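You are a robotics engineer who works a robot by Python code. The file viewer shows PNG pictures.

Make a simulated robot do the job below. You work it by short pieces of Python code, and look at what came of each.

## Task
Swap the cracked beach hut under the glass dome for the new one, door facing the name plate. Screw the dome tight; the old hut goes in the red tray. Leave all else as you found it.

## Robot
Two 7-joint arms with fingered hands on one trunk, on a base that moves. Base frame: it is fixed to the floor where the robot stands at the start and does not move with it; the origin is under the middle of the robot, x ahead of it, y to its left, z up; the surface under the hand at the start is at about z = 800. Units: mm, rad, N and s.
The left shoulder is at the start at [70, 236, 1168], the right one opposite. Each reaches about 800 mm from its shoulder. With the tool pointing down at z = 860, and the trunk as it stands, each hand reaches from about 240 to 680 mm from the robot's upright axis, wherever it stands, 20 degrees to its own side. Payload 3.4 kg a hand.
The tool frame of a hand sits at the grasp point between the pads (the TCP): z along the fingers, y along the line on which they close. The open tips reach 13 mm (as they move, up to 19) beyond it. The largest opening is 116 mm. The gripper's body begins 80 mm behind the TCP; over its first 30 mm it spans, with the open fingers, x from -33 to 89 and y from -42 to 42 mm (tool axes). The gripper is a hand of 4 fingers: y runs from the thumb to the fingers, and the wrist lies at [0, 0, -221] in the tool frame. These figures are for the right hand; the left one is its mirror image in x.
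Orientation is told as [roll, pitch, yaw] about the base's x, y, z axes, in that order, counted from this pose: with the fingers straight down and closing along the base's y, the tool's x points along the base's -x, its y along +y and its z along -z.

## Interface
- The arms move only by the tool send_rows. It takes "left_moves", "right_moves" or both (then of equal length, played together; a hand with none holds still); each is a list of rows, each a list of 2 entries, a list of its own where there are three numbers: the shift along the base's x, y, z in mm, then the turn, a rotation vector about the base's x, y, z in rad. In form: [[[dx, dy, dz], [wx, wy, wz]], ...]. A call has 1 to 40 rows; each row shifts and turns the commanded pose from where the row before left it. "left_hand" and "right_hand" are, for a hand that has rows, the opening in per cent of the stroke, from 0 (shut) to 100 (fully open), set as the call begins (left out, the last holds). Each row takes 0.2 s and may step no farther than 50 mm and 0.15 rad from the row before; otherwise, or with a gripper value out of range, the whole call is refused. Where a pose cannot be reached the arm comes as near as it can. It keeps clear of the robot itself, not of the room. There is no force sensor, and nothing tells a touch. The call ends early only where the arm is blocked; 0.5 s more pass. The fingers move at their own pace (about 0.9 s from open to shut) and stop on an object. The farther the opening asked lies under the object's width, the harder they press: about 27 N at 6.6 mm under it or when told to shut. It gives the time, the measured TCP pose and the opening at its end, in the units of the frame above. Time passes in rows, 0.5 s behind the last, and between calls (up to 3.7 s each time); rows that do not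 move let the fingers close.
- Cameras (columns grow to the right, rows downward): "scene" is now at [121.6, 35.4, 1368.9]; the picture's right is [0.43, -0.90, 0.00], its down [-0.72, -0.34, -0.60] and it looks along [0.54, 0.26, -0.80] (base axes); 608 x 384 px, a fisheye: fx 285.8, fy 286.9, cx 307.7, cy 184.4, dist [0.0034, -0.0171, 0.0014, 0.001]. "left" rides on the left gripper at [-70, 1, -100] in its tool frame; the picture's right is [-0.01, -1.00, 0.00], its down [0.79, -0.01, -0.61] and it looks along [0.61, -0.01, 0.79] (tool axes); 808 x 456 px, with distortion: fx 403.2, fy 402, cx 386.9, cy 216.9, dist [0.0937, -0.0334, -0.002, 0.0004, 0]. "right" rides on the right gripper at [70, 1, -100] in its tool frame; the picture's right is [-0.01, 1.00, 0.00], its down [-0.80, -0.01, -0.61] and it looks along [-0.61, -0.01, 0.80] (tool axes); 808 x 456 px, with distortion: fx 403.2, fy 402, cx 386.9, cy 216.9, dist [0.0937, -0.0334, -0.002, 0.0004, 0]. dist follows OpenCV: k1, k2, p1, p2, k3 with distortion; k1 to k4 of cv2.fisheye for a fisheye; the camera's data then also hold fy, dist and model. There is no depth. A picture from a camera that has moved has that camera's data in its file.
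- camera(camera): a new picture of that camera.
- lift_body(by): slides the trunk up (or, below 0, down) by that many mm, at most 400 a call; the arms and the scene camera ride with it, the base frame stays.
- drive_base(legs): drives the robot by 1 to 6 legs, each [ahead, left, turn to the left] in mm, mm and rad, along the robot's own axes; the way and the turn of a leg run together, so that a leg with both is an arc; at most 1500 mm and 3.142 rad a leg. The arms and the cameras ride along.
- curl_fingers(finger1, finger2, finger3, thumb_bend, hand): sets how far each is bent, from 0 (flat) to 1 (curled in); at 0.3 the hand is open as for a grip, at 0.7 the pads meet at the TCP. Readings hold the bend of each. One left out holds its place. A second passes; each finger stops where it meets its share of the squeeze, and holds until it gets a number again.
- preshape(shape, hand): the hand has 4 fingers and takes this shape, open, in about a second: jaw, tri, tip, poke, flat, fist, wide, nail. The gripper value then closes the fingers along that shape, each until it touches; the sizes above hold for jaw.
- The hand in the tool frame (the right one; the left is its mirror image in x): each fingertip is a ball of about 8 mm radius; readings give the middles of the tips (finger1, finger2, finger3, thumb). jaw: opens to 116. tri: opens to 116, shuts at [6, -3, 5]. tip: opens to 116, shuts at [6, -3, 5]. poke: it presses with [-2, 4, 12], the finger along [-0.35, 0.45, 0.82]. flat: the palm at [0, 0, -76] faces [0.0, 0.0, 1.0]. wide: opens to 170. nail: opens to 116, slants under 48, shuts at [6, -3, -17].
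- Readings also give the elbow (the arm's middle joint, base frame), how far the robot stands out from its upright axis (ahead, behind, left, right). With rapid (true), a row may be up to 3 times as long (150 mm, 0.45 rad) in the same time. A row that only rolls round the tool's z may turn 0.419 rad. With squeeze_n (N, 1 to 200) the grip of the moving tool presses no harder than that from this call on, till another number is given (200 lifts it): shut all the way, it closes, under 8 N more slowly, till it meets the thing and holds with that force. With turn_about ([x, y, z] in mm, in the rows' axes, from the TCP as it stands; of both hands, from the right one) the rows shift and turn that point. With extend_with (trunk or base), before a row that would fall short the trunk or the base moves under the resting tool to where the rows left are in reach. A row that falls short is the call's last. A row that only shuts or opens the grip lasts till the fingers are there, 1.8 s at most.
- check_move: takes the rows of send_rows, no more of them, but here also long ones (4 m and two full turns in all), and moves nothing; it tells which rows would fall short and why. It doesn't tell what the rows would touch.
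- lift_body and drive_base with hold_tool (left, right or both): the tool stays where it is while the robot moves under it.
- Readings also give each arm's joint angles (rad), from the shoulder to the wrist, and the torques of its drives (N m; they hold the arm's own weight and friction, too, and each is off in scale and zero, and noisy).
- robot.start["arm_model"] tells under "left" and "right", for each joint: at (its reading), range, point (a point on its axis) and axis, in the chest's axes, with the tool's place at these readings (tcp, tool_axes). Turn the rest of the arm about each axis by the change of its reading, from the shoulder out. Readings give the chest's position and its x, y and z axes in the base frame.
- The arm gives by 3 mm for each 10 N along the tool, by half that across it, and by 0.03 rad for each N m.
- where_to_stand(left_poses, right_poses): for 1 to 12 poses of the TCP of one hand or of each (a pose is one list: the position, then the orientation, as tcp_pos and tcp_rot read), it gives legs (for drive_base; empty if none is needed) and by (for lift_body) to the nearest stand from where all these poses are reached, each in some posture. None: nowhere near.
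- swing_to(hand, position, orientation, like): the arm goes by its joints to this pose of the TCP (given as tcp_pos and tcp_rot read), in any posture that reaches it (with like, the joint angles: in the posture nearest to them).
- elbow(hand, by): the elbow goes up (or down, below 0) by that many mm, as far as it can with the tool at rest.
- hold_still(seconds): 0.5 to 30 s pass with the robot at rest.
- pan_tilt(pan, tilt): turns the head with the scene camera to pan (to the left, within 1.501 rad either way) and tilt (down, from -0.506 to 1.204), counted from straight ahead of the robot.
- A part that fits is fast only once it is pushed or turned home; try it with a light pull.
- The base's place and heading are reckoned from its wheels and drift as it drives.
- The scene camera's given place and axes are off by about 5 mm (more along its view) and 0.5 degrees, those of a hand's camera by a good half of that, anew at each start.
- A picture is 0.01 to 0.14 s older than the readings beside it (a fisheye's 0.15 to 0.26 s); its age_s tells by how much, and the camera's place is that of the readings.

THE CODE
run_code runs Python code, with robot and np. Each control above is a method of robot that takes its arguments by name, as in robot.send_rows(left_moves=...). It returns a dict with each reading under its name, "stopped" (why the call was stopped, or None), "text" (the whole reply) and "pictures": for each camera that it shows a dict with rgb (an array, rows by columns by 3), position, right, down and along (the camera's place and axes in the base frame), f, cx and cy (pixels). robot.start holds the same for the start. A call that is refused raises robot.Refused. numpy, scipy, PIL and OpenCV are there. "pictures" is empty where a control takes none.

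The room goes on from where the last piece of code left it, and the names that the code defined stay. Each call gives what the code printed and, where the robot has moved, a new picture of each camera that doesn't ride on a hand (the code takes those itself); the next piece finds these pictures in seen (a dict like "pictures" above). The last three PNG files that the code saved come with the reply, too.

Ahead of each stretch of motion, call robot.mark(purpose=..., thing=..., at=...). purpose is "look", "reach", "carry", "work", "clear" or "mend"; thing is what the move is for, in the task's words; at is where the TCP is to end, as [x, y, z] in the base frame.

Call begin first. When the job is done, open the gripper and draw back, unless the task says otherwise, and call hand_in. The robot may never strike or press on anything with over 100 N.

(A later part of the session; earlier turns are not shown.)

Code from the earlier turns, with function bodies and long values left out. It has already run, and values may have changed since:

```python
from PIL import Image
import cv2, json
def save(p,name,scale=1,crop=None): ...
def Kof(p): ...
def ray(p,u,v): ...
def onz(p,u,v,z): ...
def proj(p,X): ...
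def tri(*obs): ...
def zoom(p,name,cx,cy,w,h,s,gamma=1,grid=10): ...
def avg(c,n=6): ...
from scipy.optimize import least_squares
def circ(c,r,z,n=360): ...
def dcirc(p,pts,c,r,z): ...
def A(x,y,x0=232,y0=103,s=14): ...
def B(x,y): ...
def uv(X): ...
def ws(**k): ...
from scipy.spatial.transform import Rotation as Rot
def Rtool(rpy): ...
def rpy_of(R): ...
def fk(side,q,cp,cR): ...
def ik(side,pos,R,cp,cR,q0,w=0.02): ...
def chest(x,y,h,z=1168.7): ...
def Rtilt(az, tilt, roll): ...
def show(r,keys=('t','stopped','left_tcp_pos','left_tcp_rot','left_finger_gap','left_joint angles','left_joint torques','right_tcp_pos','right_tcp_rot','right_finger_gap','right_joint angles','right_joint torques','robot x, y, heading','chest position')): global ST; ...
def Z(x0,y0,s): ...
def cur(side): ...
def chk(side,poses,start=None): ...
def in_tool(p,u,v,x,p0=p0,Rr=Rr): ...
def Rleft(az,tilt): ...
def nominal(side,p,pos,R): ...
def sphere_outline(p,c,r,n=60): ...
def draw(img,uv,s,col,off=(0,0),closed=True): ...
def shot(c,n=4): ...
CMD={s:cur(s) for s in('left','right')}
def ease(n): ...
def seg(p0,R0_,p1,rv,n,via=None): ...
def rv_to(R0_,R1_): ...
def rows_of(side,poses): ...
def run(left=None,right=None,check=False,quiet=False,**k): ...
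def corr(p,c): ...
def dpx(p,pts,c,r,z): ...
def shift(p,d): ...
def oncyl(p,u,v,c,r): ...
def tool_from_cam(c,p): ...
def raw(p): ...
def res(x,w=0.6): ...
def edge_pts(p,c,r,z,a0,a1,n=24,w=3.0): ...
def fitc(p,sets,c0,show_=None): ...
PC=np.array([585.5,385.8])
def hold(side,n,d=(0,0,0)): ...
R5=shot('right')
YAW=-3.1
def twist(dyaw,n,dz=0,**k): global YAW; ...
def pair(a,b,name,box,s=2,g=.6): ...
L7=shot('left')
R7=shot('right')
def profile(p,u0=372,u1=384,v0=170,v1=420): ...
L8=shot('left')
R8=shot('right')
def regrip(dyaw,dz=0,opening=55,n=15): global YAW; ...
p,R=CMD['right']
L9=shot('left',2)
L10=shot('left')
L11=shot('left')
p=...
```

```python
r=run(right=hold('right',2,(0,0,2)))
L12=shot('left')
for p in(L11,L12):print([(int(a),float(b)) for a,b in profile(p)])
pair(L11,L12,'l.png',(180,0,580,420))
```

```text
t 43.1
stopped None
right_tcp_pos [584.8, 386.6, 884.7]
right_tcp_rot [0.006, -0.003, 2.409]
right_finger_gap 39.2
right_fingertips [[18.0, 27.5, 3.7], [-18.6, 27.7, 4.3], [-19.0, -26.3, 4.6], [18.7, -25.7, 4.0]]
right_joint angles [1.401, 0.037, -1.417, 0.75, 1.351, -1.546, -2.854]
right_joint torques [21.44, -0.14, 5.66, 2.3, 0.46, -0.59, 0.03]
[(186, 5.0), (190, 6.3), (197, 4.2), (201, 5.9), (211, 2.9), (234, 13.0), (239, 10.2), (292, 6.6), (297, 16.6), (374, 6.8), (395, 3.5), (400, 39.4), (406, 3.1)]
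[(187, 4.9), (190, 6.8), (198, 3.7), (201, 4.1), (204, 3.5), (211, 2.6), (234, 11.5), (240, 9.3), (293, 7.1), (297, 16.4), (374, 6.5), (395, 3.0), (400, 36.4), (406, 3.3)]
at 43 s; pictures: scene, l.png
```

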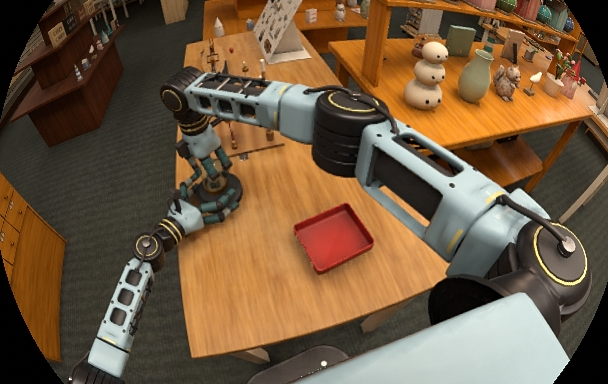

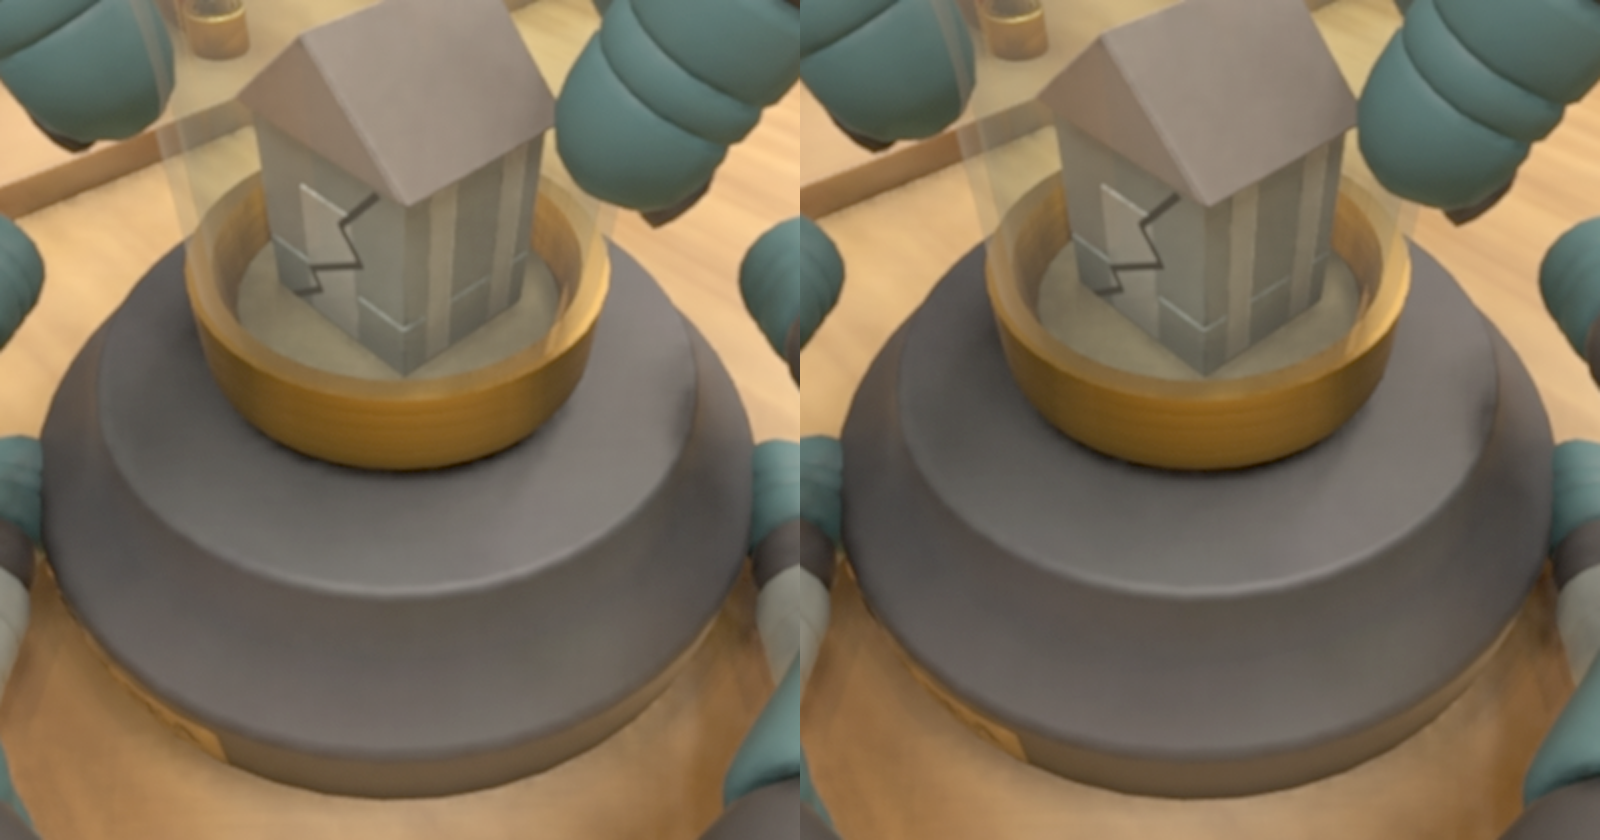

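```python
r=regrip(-5.4,dz=-3.6)
L13=shot('left',2);R13=shot('right',2)
r=twist(2.7,10,dz=3.2)
L14=shot('left');R14=shot('right')
pair(L13,L14,'l.png',(180,0,580,420))
for p in(L13,L14):print([(int(a),float(b)) for a,b in profile(p)])
print(CMD['right'][0])
```

```text
t 48.0
stopped None
t 50.1
stopped None
right_tcp_pos [584.2, 386.9, 884.8]
right_tcp_rot [0.003, -0.01, -2.996]
right_finger_gap 40.3
right_fingertips [[19.1, 28.2, 3.2], [-19.0, 28.2, 4.2], [-19.1, -25.4, 4.2], [19.5, -25.6, 3.7]]
right_joint angles [1.279, -0.016, -1.107, 0.723, 1.031, -1.648, 2.496]
right_joint torques [18.1, -0.5, 3.37, 3.12, 0.0, 0.18, 0.05]
t 52.9
stopped None
right_tcp_pos [585.3, 385.1, 887.4]
right_tcp_rot [-0.003, -0.007, -0.297]
right_finger_gap 40.3
right_fingertips [[19.1, 28.2, 3.2], [-19.0, 28.2, 4.2], [-19.6, -25.2, 4.1], [18.5, -26.8, 4.0]]
right_joint angles [1.358, 0.033, -1.302, 0.77, 1.225, -1.593, -0.147]
right_joint torques [16.2, -0.02, 3.53, 2.16, 0.31, -0.08, 0.08]
[(189, 11.8), (196, 3.8), (200, 9.9), (204, 3.5), (211, 2.5), (233, 13.3), (239, 9.8), (292, 6.2), (296, 14.5), (373, 6.0), (395, 3.3), (399, 36.9), (404, 2.7)]
[(180, 11.7), (191, 12.5), (209, 2.7), (216, 3.0), (227, 25.5), (237, 5.8), (245, 6.0), (291, 7.6), (295, 16.5), (372, 5.9), (394, 3.5), (398, 35.0)]
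[584.5 387.  887.6]
at 53 s; pictures: scene, l.png
```

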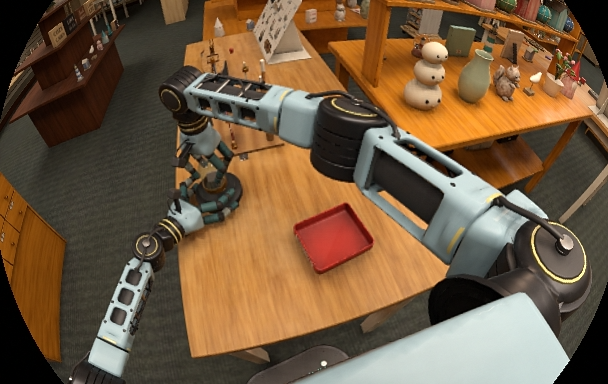

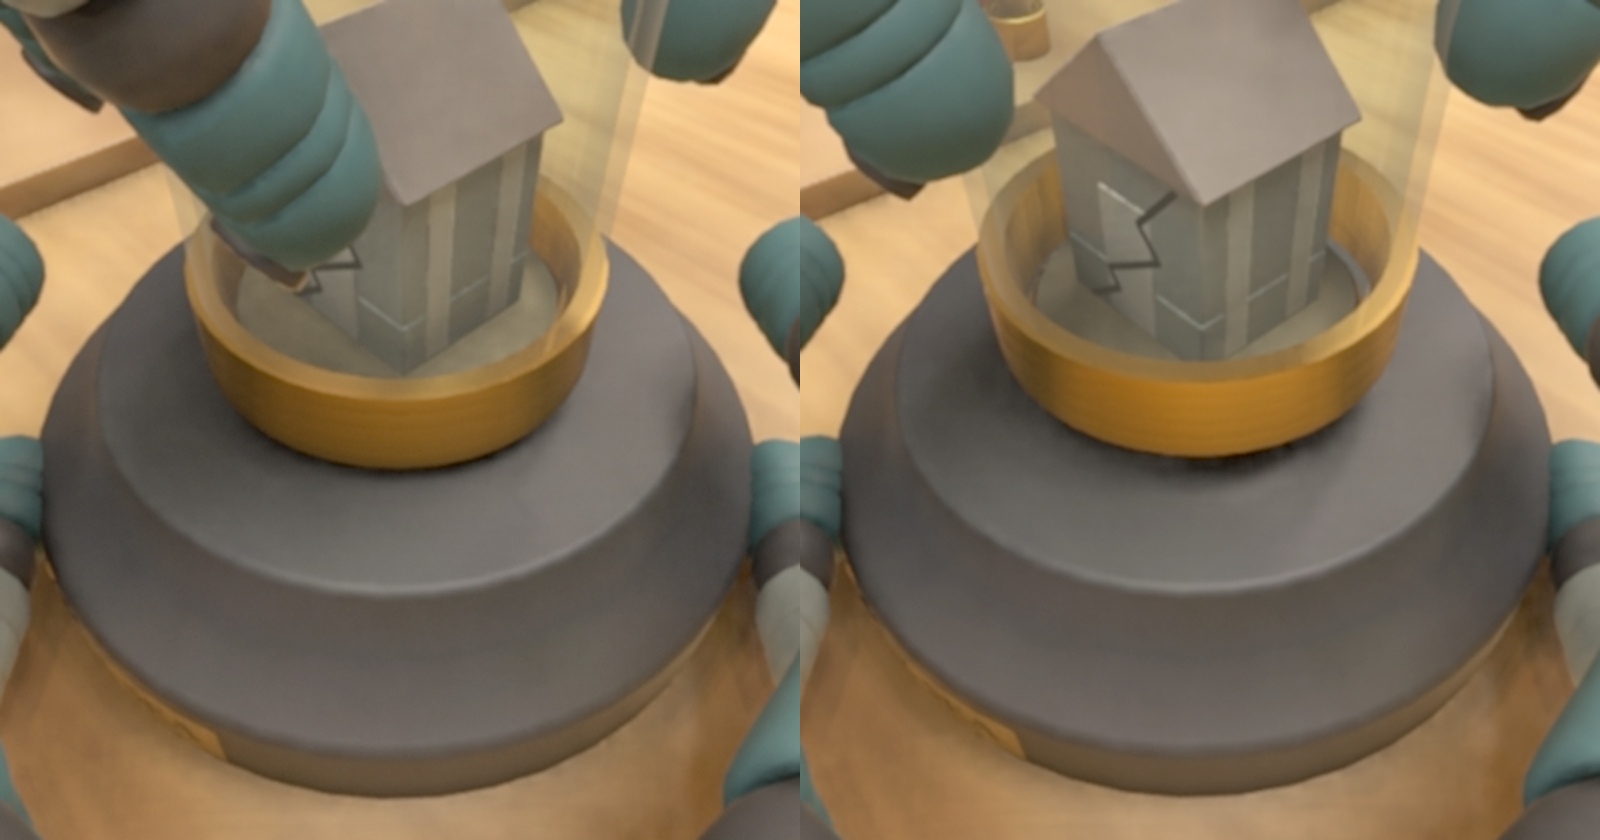

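```python
def path(side,pts,R1_=None,rv=None,step=22,rstart=0.0,rend=1.0,n=None,rad=25):
    """polyline with rounded corners, eased speed; the turn runs between rstart and rend of the way"""
    p0,R0_=CMD[side];P_=[p0]+[np.array(q,float) for q in pts];dense=[P_[0]]
    for i in range(1,len(P_)-1):
        a,b,c_=P_[i-1],P_[i],P_[i+1];r1=min(rad,np.linalg.norm(b-a)/2);r2=min(rad,np.linalg.norm(c_-b)/2)
        s=b+(a-b)/np.linalg.norm(a-b)*r1;e=b+(c_-b)/np.linalg.norm(c_-b)*r2
        dense+=[(1-t)**2*s+2*t*(1-t)*b+t*t*e for t in np.linspace(0,1,9)]
    dense.append(P_[-1]);D=np.array(dense);s=np.r_[0,np.cumsum(np.linalg.norm(np.diff(D,axis=0),axis=1)+1e-9)]
    if rv is None: rv=np.zeros(3) if R1_ is None else rv_to(R0_,R1_)
    rv=np.array(rv,float)
    if n is None: n=int(np.ceil(max(s[-1]/step,np.linalg.norm(rv)/0.135/(rend-rstart))))+2
    out=[]
    for t in ease(n)[1:]:
        f=np.clip((t-rstart)/(rend-rstart),0,1)
        out.append((np.array([np.interp(t*s[-1],s,D[:,k]) for k in range(3)]),Rot.from_rotvec(rv*f).as_matrix()@R0_))
    return out
DOME_CMD=CMD['right'][0].copy()
PARK=np.array([478.,282.])
pr=path('right',[(584.5,387,950),(500,303,945),(*PARK,900),(*PARK,858)],step=18,rad=18)
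for p_,_ in pr:print(p_.round(1),end=' ')
run(right=pr,check=True)
robot.mark(purpose='carry',thing='glass dome',at=[478,282,849])
r=run(right=pr)
L15=shot('left',6);R15=shot('right')
save(L15,'l.png',1.8);save(R15,'r.png',1.5)
```

```text
[584.5 387.  894.5] [584.5 387.  908.4] [584.5 387.  925.8] [582.8 385.3 942.7] [572.  374.6 949.2] [559.7 362.4 948.5] [547.4 350.1 947.8] [535.1 337.9 947.1] [522.8 325.7 946.4] [510.5 313.5 945.5] [499.1 302.2 939.4] [490.9 294.3 926.4] [484.  287.7 912. ] [479.2 283.2 896. ] [478.  282.  878.8] [478.  282.  864.9] [478. 282. 858.] {'right_moves': (17, np.float64(17.3), np.float64(0.0))}
every row is in reach
right fingertips at the last pose, as now bent (base frame): [[469.0, 314.0, 855.0], [505.0, 302.0, 855.0], [489.0, 251.0, 855.0], [452.0, 261.0, 855.0]]
t 58.0
stopped None
right_tcp_pos [479.1, 280.5, 859.0]
right_tcp_rot [-0.001, -0.001, -0.299]
right_finger_gap 40.2
right_fingertips [[19.1, 28.2, 3.2], [-18.6, 28.1, 4.1], [-19.6, -25.2, 4.1], [20.1, -26.6, 2.4]]
right_joint angles [1.107, 0.552, -1.285, 1.752, 1.185, -1.665, 0.274]
right_joint torques [13.39, 0.34, 6.12, 2.1, 0.16, 0.0, 0.04]
at 58 s; pictures: scene, l.png, r.png
```

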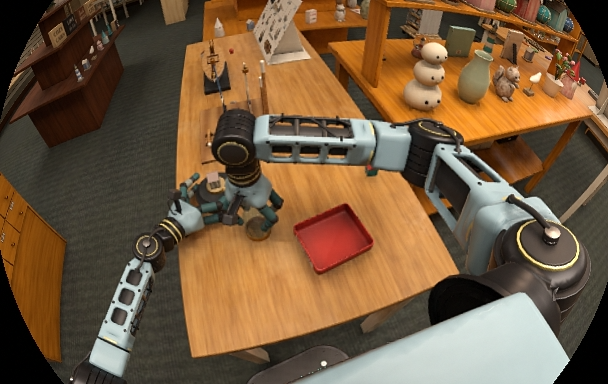

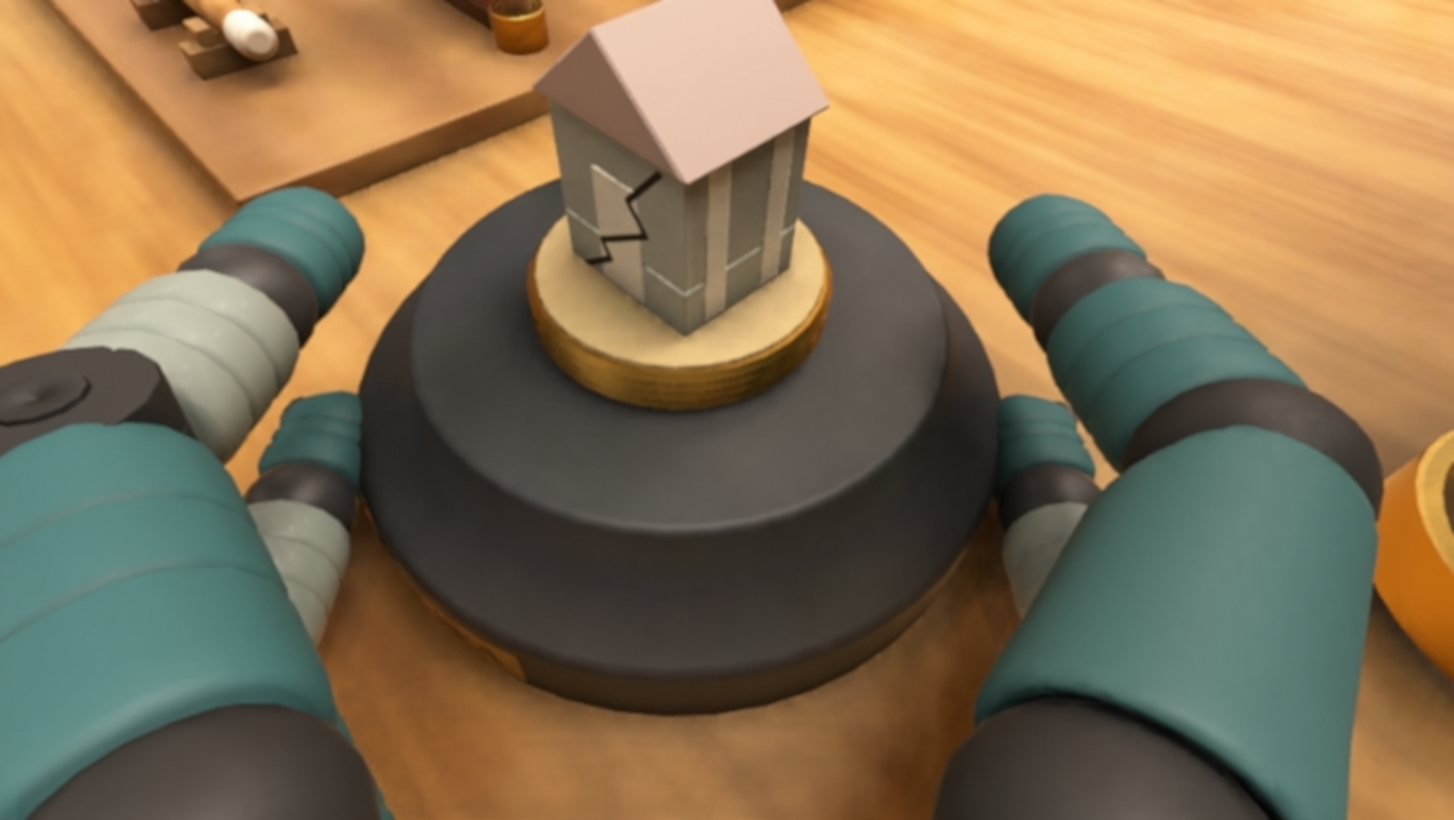

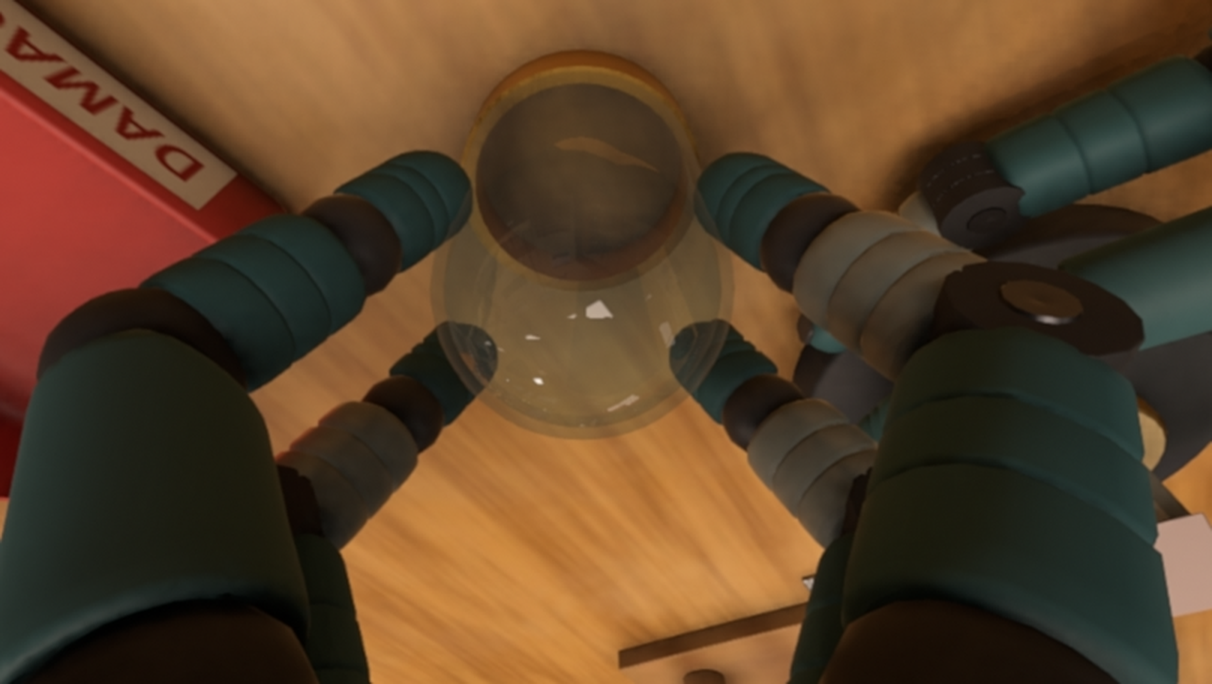

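```python
p,R=CMD['right']
r=run(right=[(p+[0,0,-d],R) for d in(4,7.5,9.5,10.5)])
R16=shot('right');L16=shot('left')
print(tool_from_cam('right',R16)[0])
pair(R15,R16,'r.png',(280,0,500,300),3.5)
pair(L15,L16,'l.png',(700,200,808,420),4)
```

```text
t 59.3
stopped None
right_tcp_pos [476.8, 280.9, 855.0]
right_tcp_rot [0.004, -0.006, -0.299]
right_finger_gap 40.3
right_fingertips [[19.1, 28.2, 3.2], [-18.6, 28.1, 4.1], [-19.0, -26.3, 3.6], [20.1, -26.6, 2.4]]
right_joint angles [1.098, 0.552, -1.288, 1.745, 1.175, -1.655, 0.269]
right_joint torques [5.98, 1.33, -0.43, -0.37, -0.2, 0.32, 0.06]
[477.62368163 281.19754526 855.42652647]
at 59 s; pictures: scene, r.png, l.png
```

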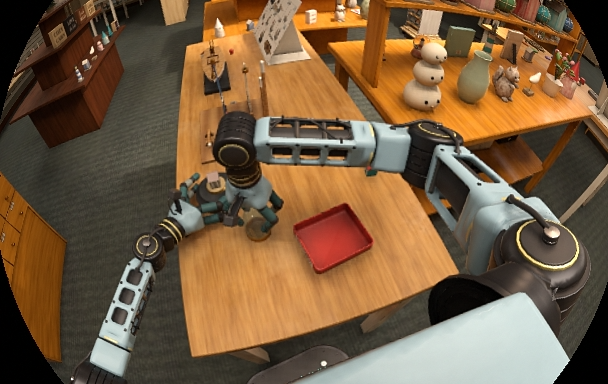

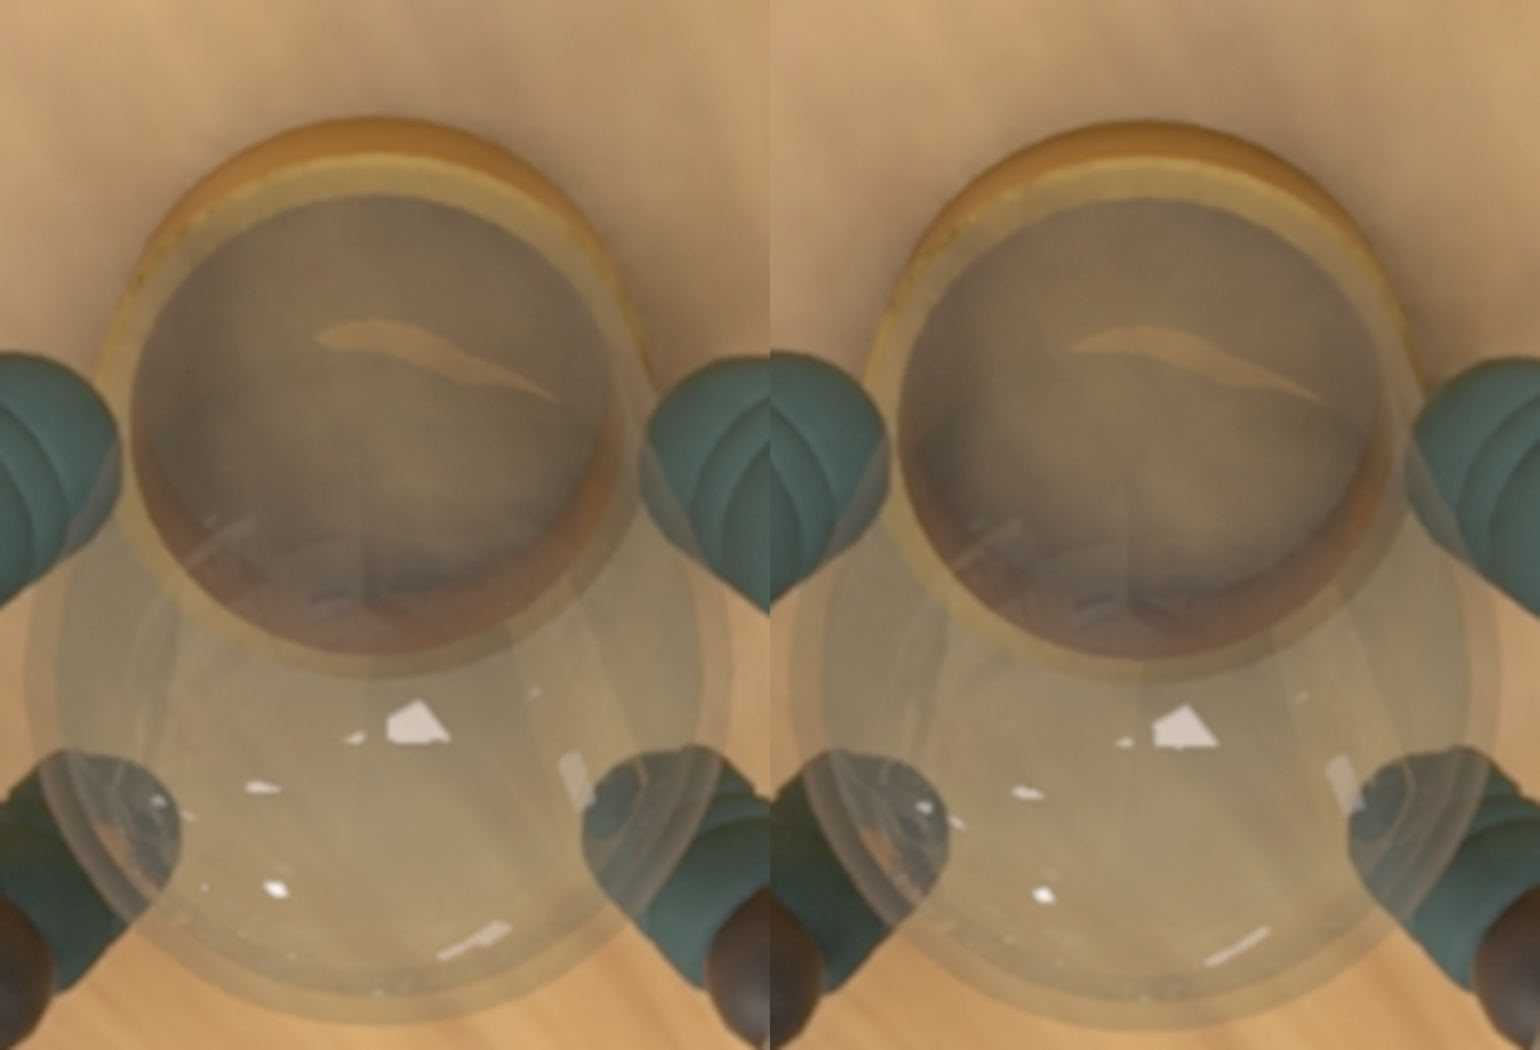

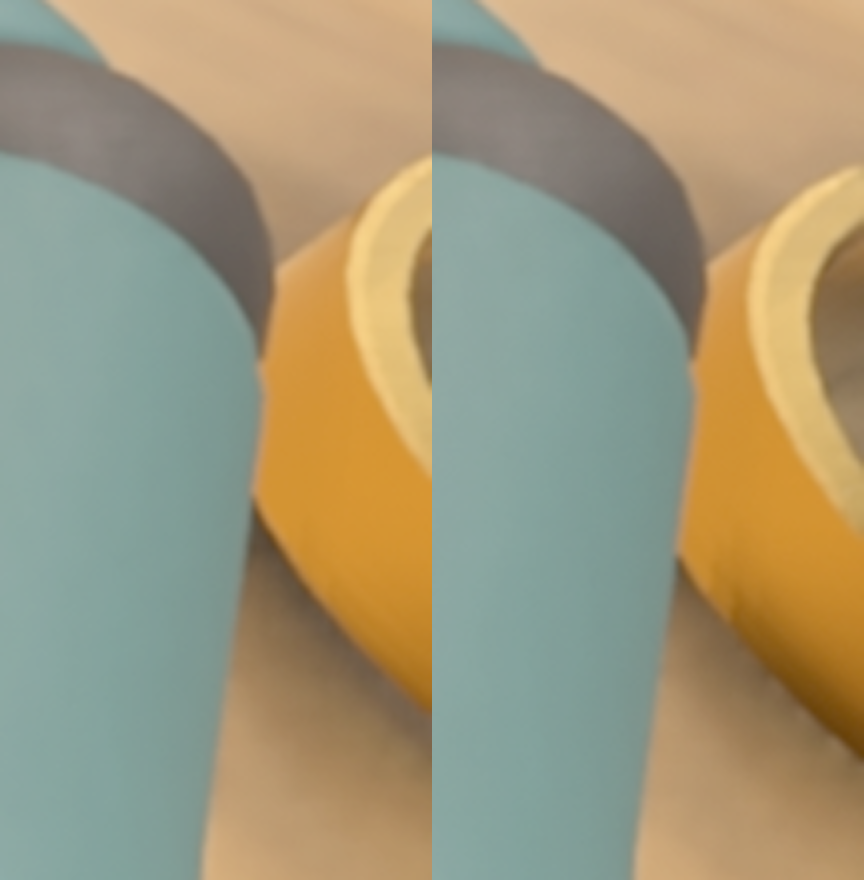

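```python
robot.mark(purpose='clear',thing='glass dome',at=[478,282,925])
p,R=CMD['right']
r=run(right=[(p+[0,0,4],R),(p+[0,0,6.5],R)],quiet=True)
print(r['right_tcp_pos'],r['right_joint torques'])
PARK_CMD=CMD['right'][0].copy();R17=shot('right')
robot.mark(purpose='reach',thing='cracked beach hut',at=[586,385,928])
pr=[CMD['right']]+path('right',[(*PARK,928),(586,385,928)],rv=[0,0,1.80-YAW],rstart=0.15,rad=22)
run(right=pr,check=True)
r=run(right=pr,right_hand=58);YAW=1.80
r=robot.preshape(shape='tri',hand='right');show(r,('right_finger_gap','right_fingertips','right_bend'))
R18=shot('right',6);L18=shot('left',6)
save(L18,'l.png',1.5);save(R18,'r.png',1.8)
```

```text
t 60.0
stopped None
[477.1, 281.2, 855.4] [11.6, 0.66, 4.26, 1.0, -0.21, 0.24, 0.08]
{'right_moves': (22, np.float64(11.1), np.float64(0.127))}
every row is in reach
right fingertips at the last pose, as now bent (base frame): [[562.0, 358.0, 925.0], [556.0, 396.0, 925.0], [607.0, 408.0, 925.0], [616.0, 369.0, 926.0]]
t 65.9
stopped None
right_tcp_pos [585.3, 383.7, 929.1]
right_tcp_rot [0.002, 0.001, 1.802]
right_finger_gap 66.7
right_fingertips [[19.5, 42.1, 3.6], [-19.2, 42.5, 3.7], [-18.5, -41.7, 3.9], [18.8, -42.1, 4.1]]
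right_joint angles [1.44, 0.056, -1.335, 0.794, 1.318, -1.637, -2.238]
right_joint torques [17.27, -0.13, 3.52, 1.73, 0.01, 0.02, 0.0]
right_finger_gap 115.9
right_fingertips [[19.3, 65.4, 5.5], [-18.5, 65.8, 4.9], [-18.7, -66.0, 5.0], [19.1, -65.8, 4.9]]
right_bend [0.3, 0.3, 0.3, 0.26]
at 67 s; pictures: scene, l.png, r.png
```

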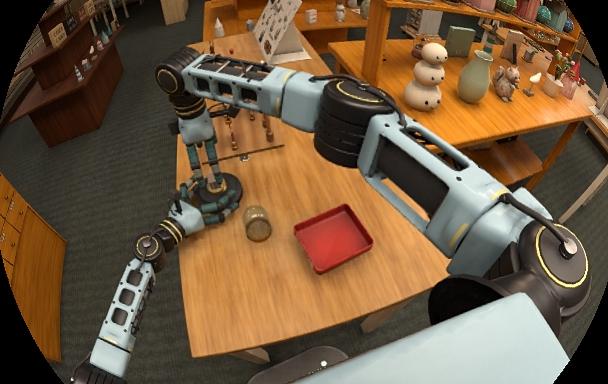

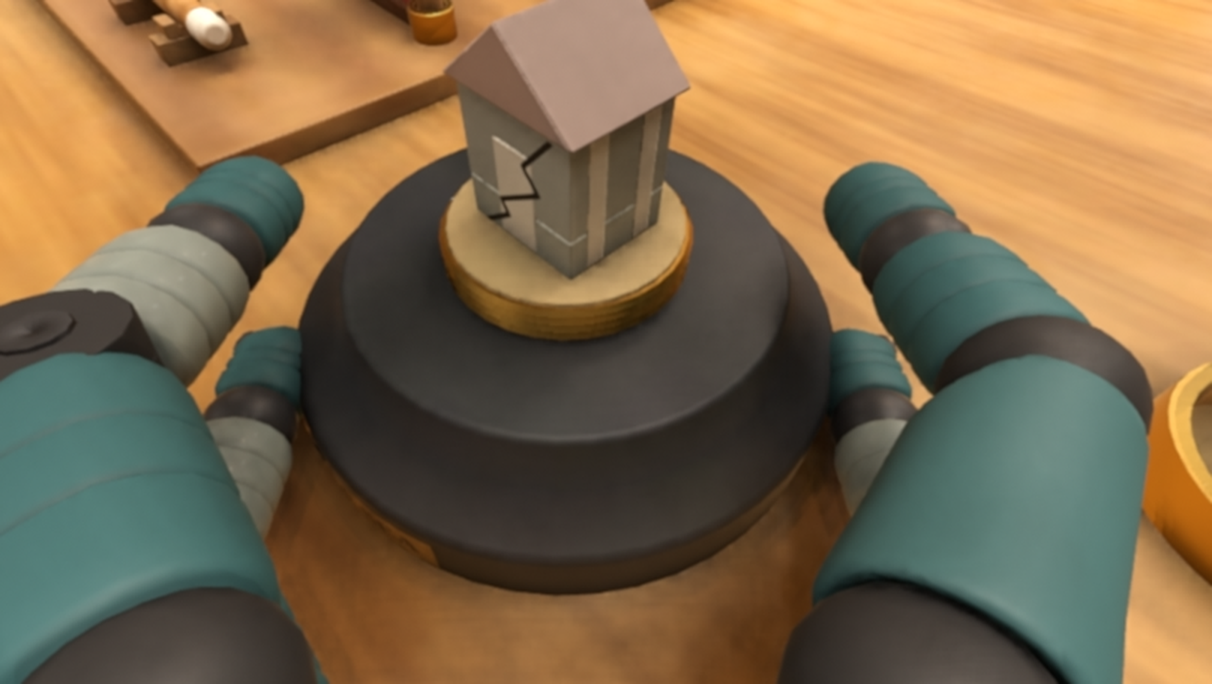

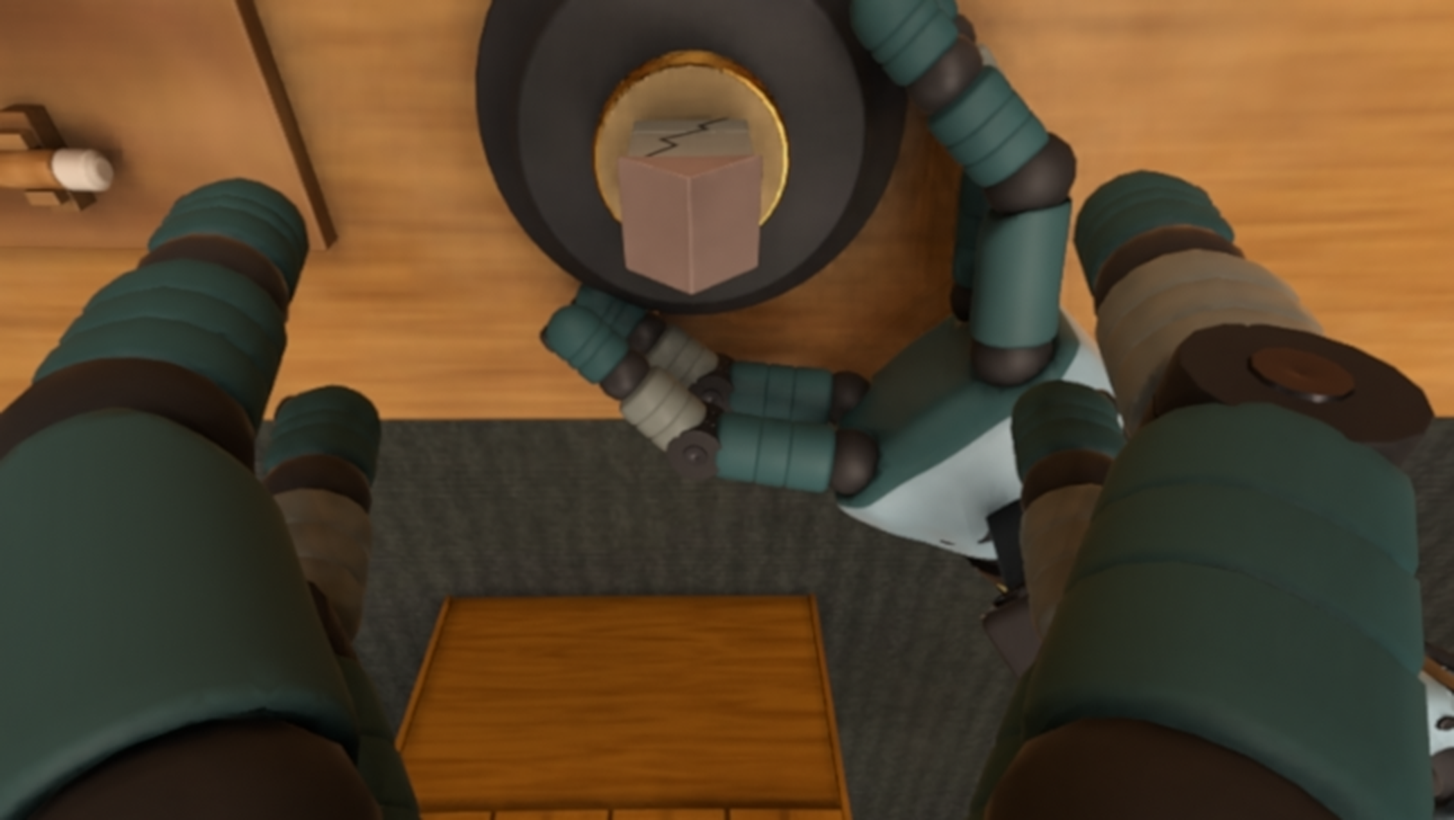

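```python
print(zoom(R18,'a.png',384,95,130,150,8,0.7,10))
print(zoom(L18,'b.png',378,120,190,240,5,0.7,20))
# heights from the two opposite views taken while gripping the dome
def fit3(ps,sets,c0):
    out=[]
    pts=[[(edge_pts(p,c0,r,z,a0+da,a1+da),k) for k,(r,z,a0,a1) in enumerate(sets)] for p,da in ps]
    return pts
for nm,p,yaw in(('R5',R5,-3.1),('R7',R7,0.05),('R13',R13,-3.0),('R14',R14,-0.3),('R8',R8,2.4)):
    da=np.degrees(yaw)+180
    pts=[(edge_pts(p,PC,r,z,a0+da,a1+da),r,z) for r,z,a0,a1 in[(46.5,832,-75,-25),(46.5,832,25,75)]]
    q=pts[0][0]+pts[1][0]
    for z in(831,835):
        o=least_squares(lambda c:dcirc(p,q,c,c[2],z),[*PC,46.5],loss='soft_l1',f_scale=.3);print(nm,z,o.x.round(1),np.median(np.abs(o.fun)).round(2),tool_from_cam('right',p)[0].round(1),end=' | ')
    print()
```

```text
(319, 20)
(283, 0)
R5 831 [586.5 384.3  46.8] 0.12 [586.3 385.4 879.8] | R5 835 [588.3 384.4  45.5] 0.12 [586.3 385.4 879.8] | 
R7 831 [584.2 385.5  47. ] 0.05 [584.  384.8 880. ] | R7 835 [582.4 385.4  45.7] 0.05 [584.  384.8 880. ] | 
R13 831 [586.8 385.1  46.6] 0.05 [584.5 386.9 883. ] | R13 835 [588.5 385.4  45.4] 0.05 [584.5 386.9 883. ] | 
R14 831 [585.8 387.6  46.8] 0.04 [585.  386.3 888. ] | R14 835 [584.1 388.1  45.6] 0.04 [585.  386.3 888. ] | 
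R8 831 [586.2 384.3  46.3] 0.07 [586.1 385.6 880.9] | R8 835 [587.6 383.   45.1] 0.07 [586.1 385.6 880.9] |
at 67 s; pictures: a.png, b.png
```

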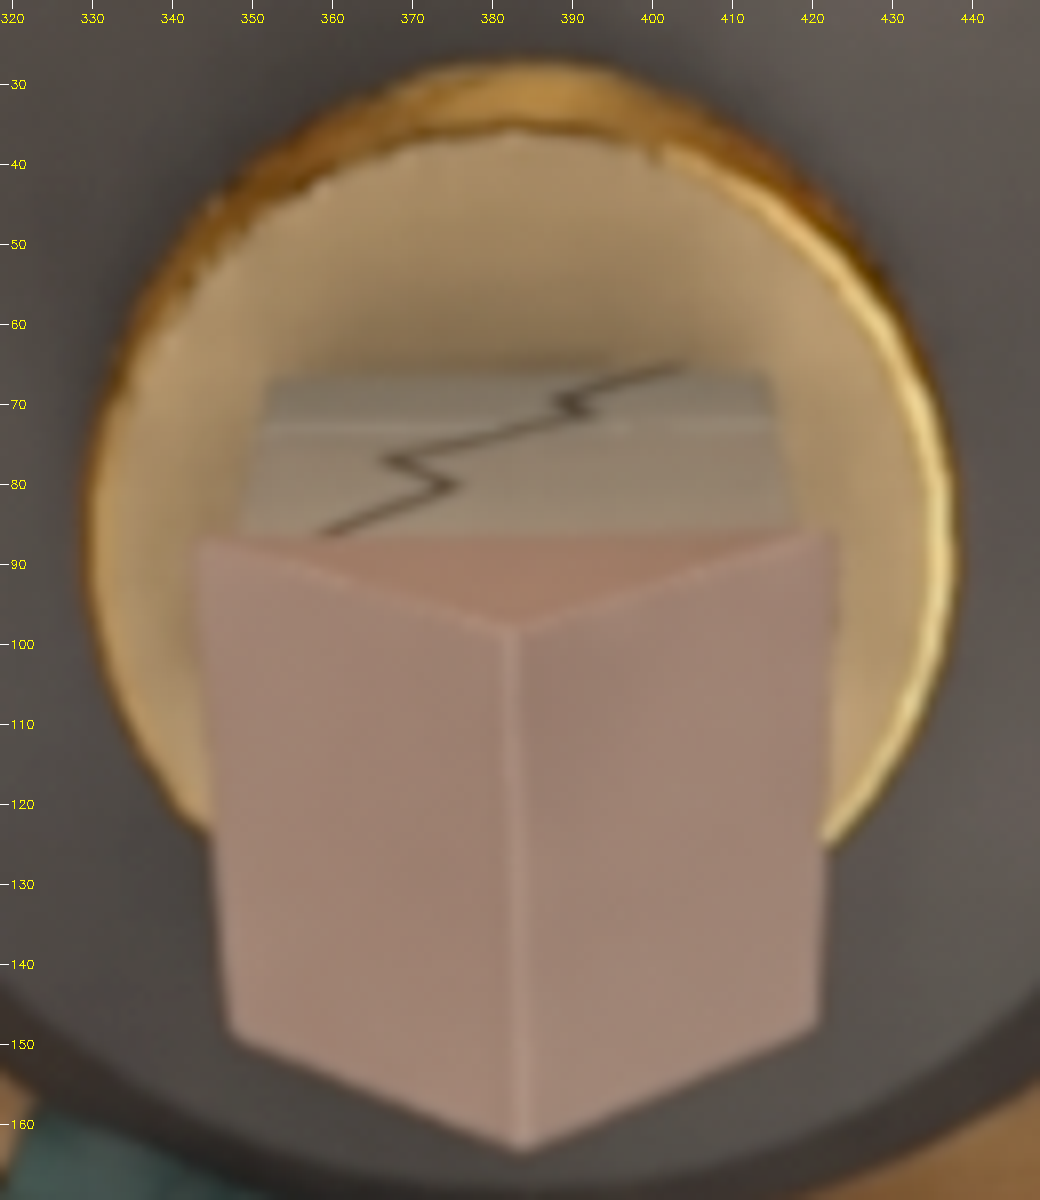

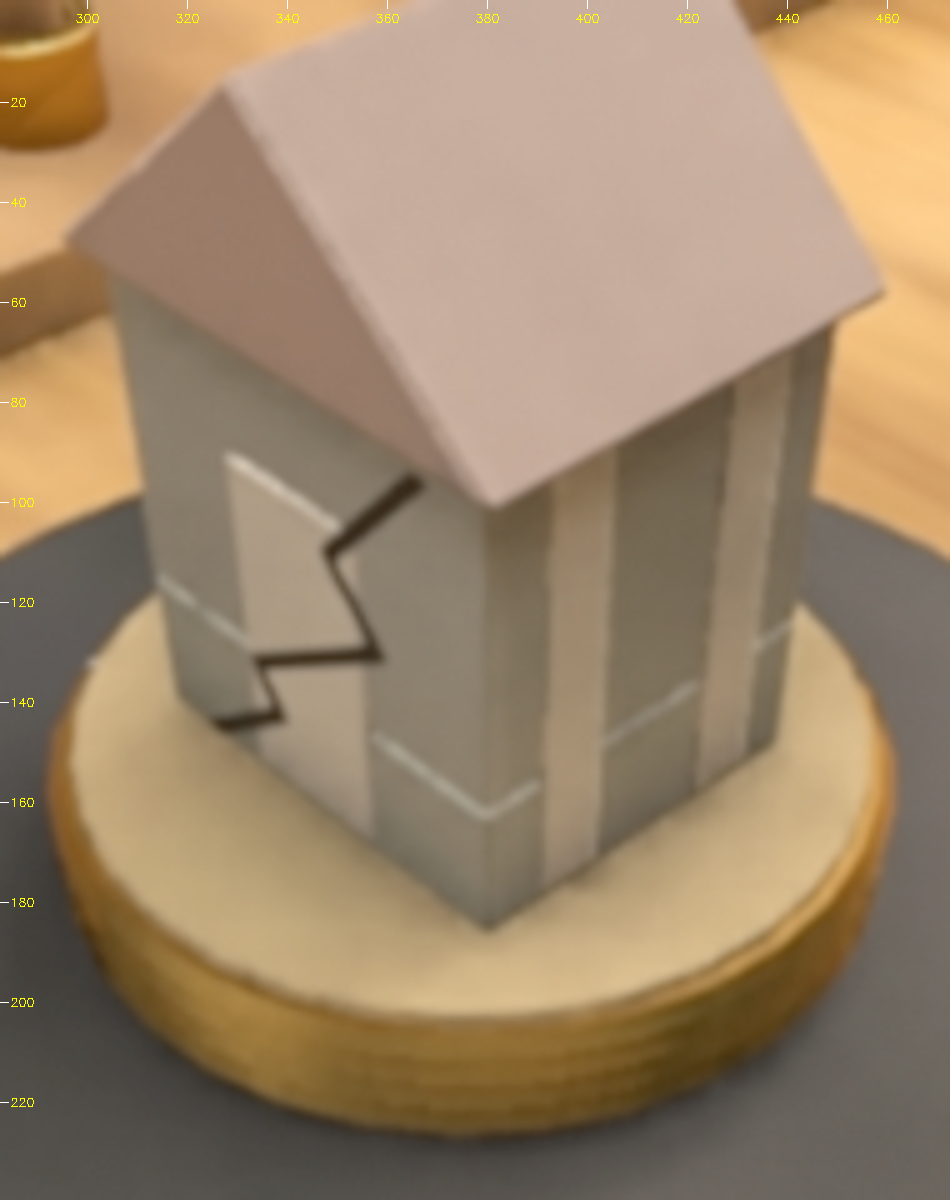

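```python
Image.fromarray(np.hstack([cv2.resize((255*(p['rgb'][0:340,270:500]/255.)**.6).astype(np.uint8),None,fx=1.7,fy=1.7,interpolation=cv2.INTER_CUBIC) for p in(R13,R14,R15,R17)])).save('a.png')
def hutpts(x,dims):
    cx,cy,z0,a=x;W,D,H,We,De,Hr=dims
    f=np.array([np.cos(a),np.sin(a),0]);l=np.array([-np.sin(a),np.cos(a),0]);c=np.array([cx,cy,z0]);up=np.array([0,0,1.]);o={}
    for sf,nf in((1,'F'),(-1,'B')):
        o['r'+nf]=c+sf*De/2*f+Hr*up
        for sl,nl in((1,'L'),(-1,'R')):
            o['b'+nf+nl]=c+sf*D/2*f+sl*W/2*l;o['e'+nf+nl]=c+sf*De/2*f+sl*We/2*l+H*up
    return o
za=Z(319,20,8);zb=Z(283,0,5)
obR=dict(zip(['bBR','bBL','eBR','eBL','rB','eFR','eFL','rF'],za([(268,378),(770,372),(195,538),(835,532),(512,635),(230,1035),(818,1024),(523,1158)])))
obL=dict(zip(['bFR','bFL','bBL','eFR','eFL','eBL','rF'],zb([(180,697),(490,932),(775,742),(63,238),(496,510),(887,292),(227,78)])))
def res(x):
    o=hutpts(x[:4],x[4:10]);l=shift(L18,x[10:13])
    return np.r_[np.concatenate([proj(R18,o[k])[0]-v for k,v in obR.items()]+[proj(l,o[k])[0]-v for k,v in obL.items()]),x[10:13]*.4]
o=least_squares(res,[586,385,840,1.8,28.5,24,28,31,27,42,0,0,0]);print(o.x.round(2),np.std(o.fun).round(2));HUT=o.x[:4];DIM=o.x[4:10];LSH=o.x[10:13]
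print(tool_from_cam('right',R18)[0],rpy_of(tool_from_cam('right',R18)[1]),CMD['right'][0])
```

```text
[586.   384.32 838.87   1.81  28.39  24.25  28.86  32.17  27.3   41.91  -2.79  -1.18   1.34] 0.47
[586.18861754 382.87622201 927.68660295] [ 0.00074078 -0.00125163  1.80218469] [586. 385. 928.]
at 67 s; pictures: a.png
```

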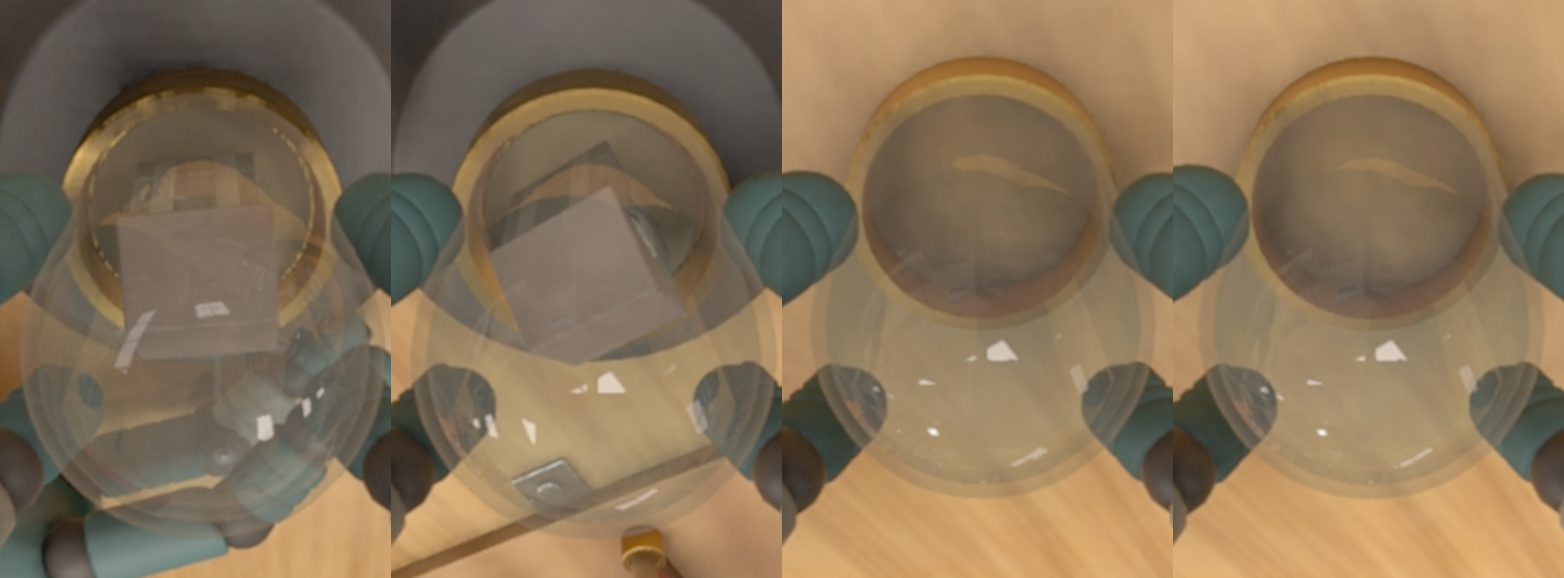

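```python
p,R=CMD['right']
r=run(right=seg(p,R,(585.8,386.4,903),[0,0,0],4),right_hand=42)
print(r['right_bend'])
R19=shot('right',4);save(R19,'r.png',1.8)
S=avg('scene',3);zoom(S,'s.png',210,170,120,120,8,0.8,20)
```

```text
t 68.3
stopped None
right_tcp_pos [587.6, 386.0, 904.0]
right_tcp_rot [0.0, -0.001, 1.8]
right_finger_gap 46.3
right_fingertips [[19.1, 32.8, 4.9], [-19.0, 30.9, 4.1], [-19.4, -30.4, 5.3], [18.8, -29.3, 4.3]]
right_joint angles [1.4, 0.04, -1.346, 0.761, 1.295, -1.592, -2.251]
right_joint torques [16.48, 0.31, 3.48, 1.85, 0.08, -0.01, 0.04]
[0.54, 0.54, 0.54, 0.54]
at 68 s; pictures: scene, r.png, s.png
```

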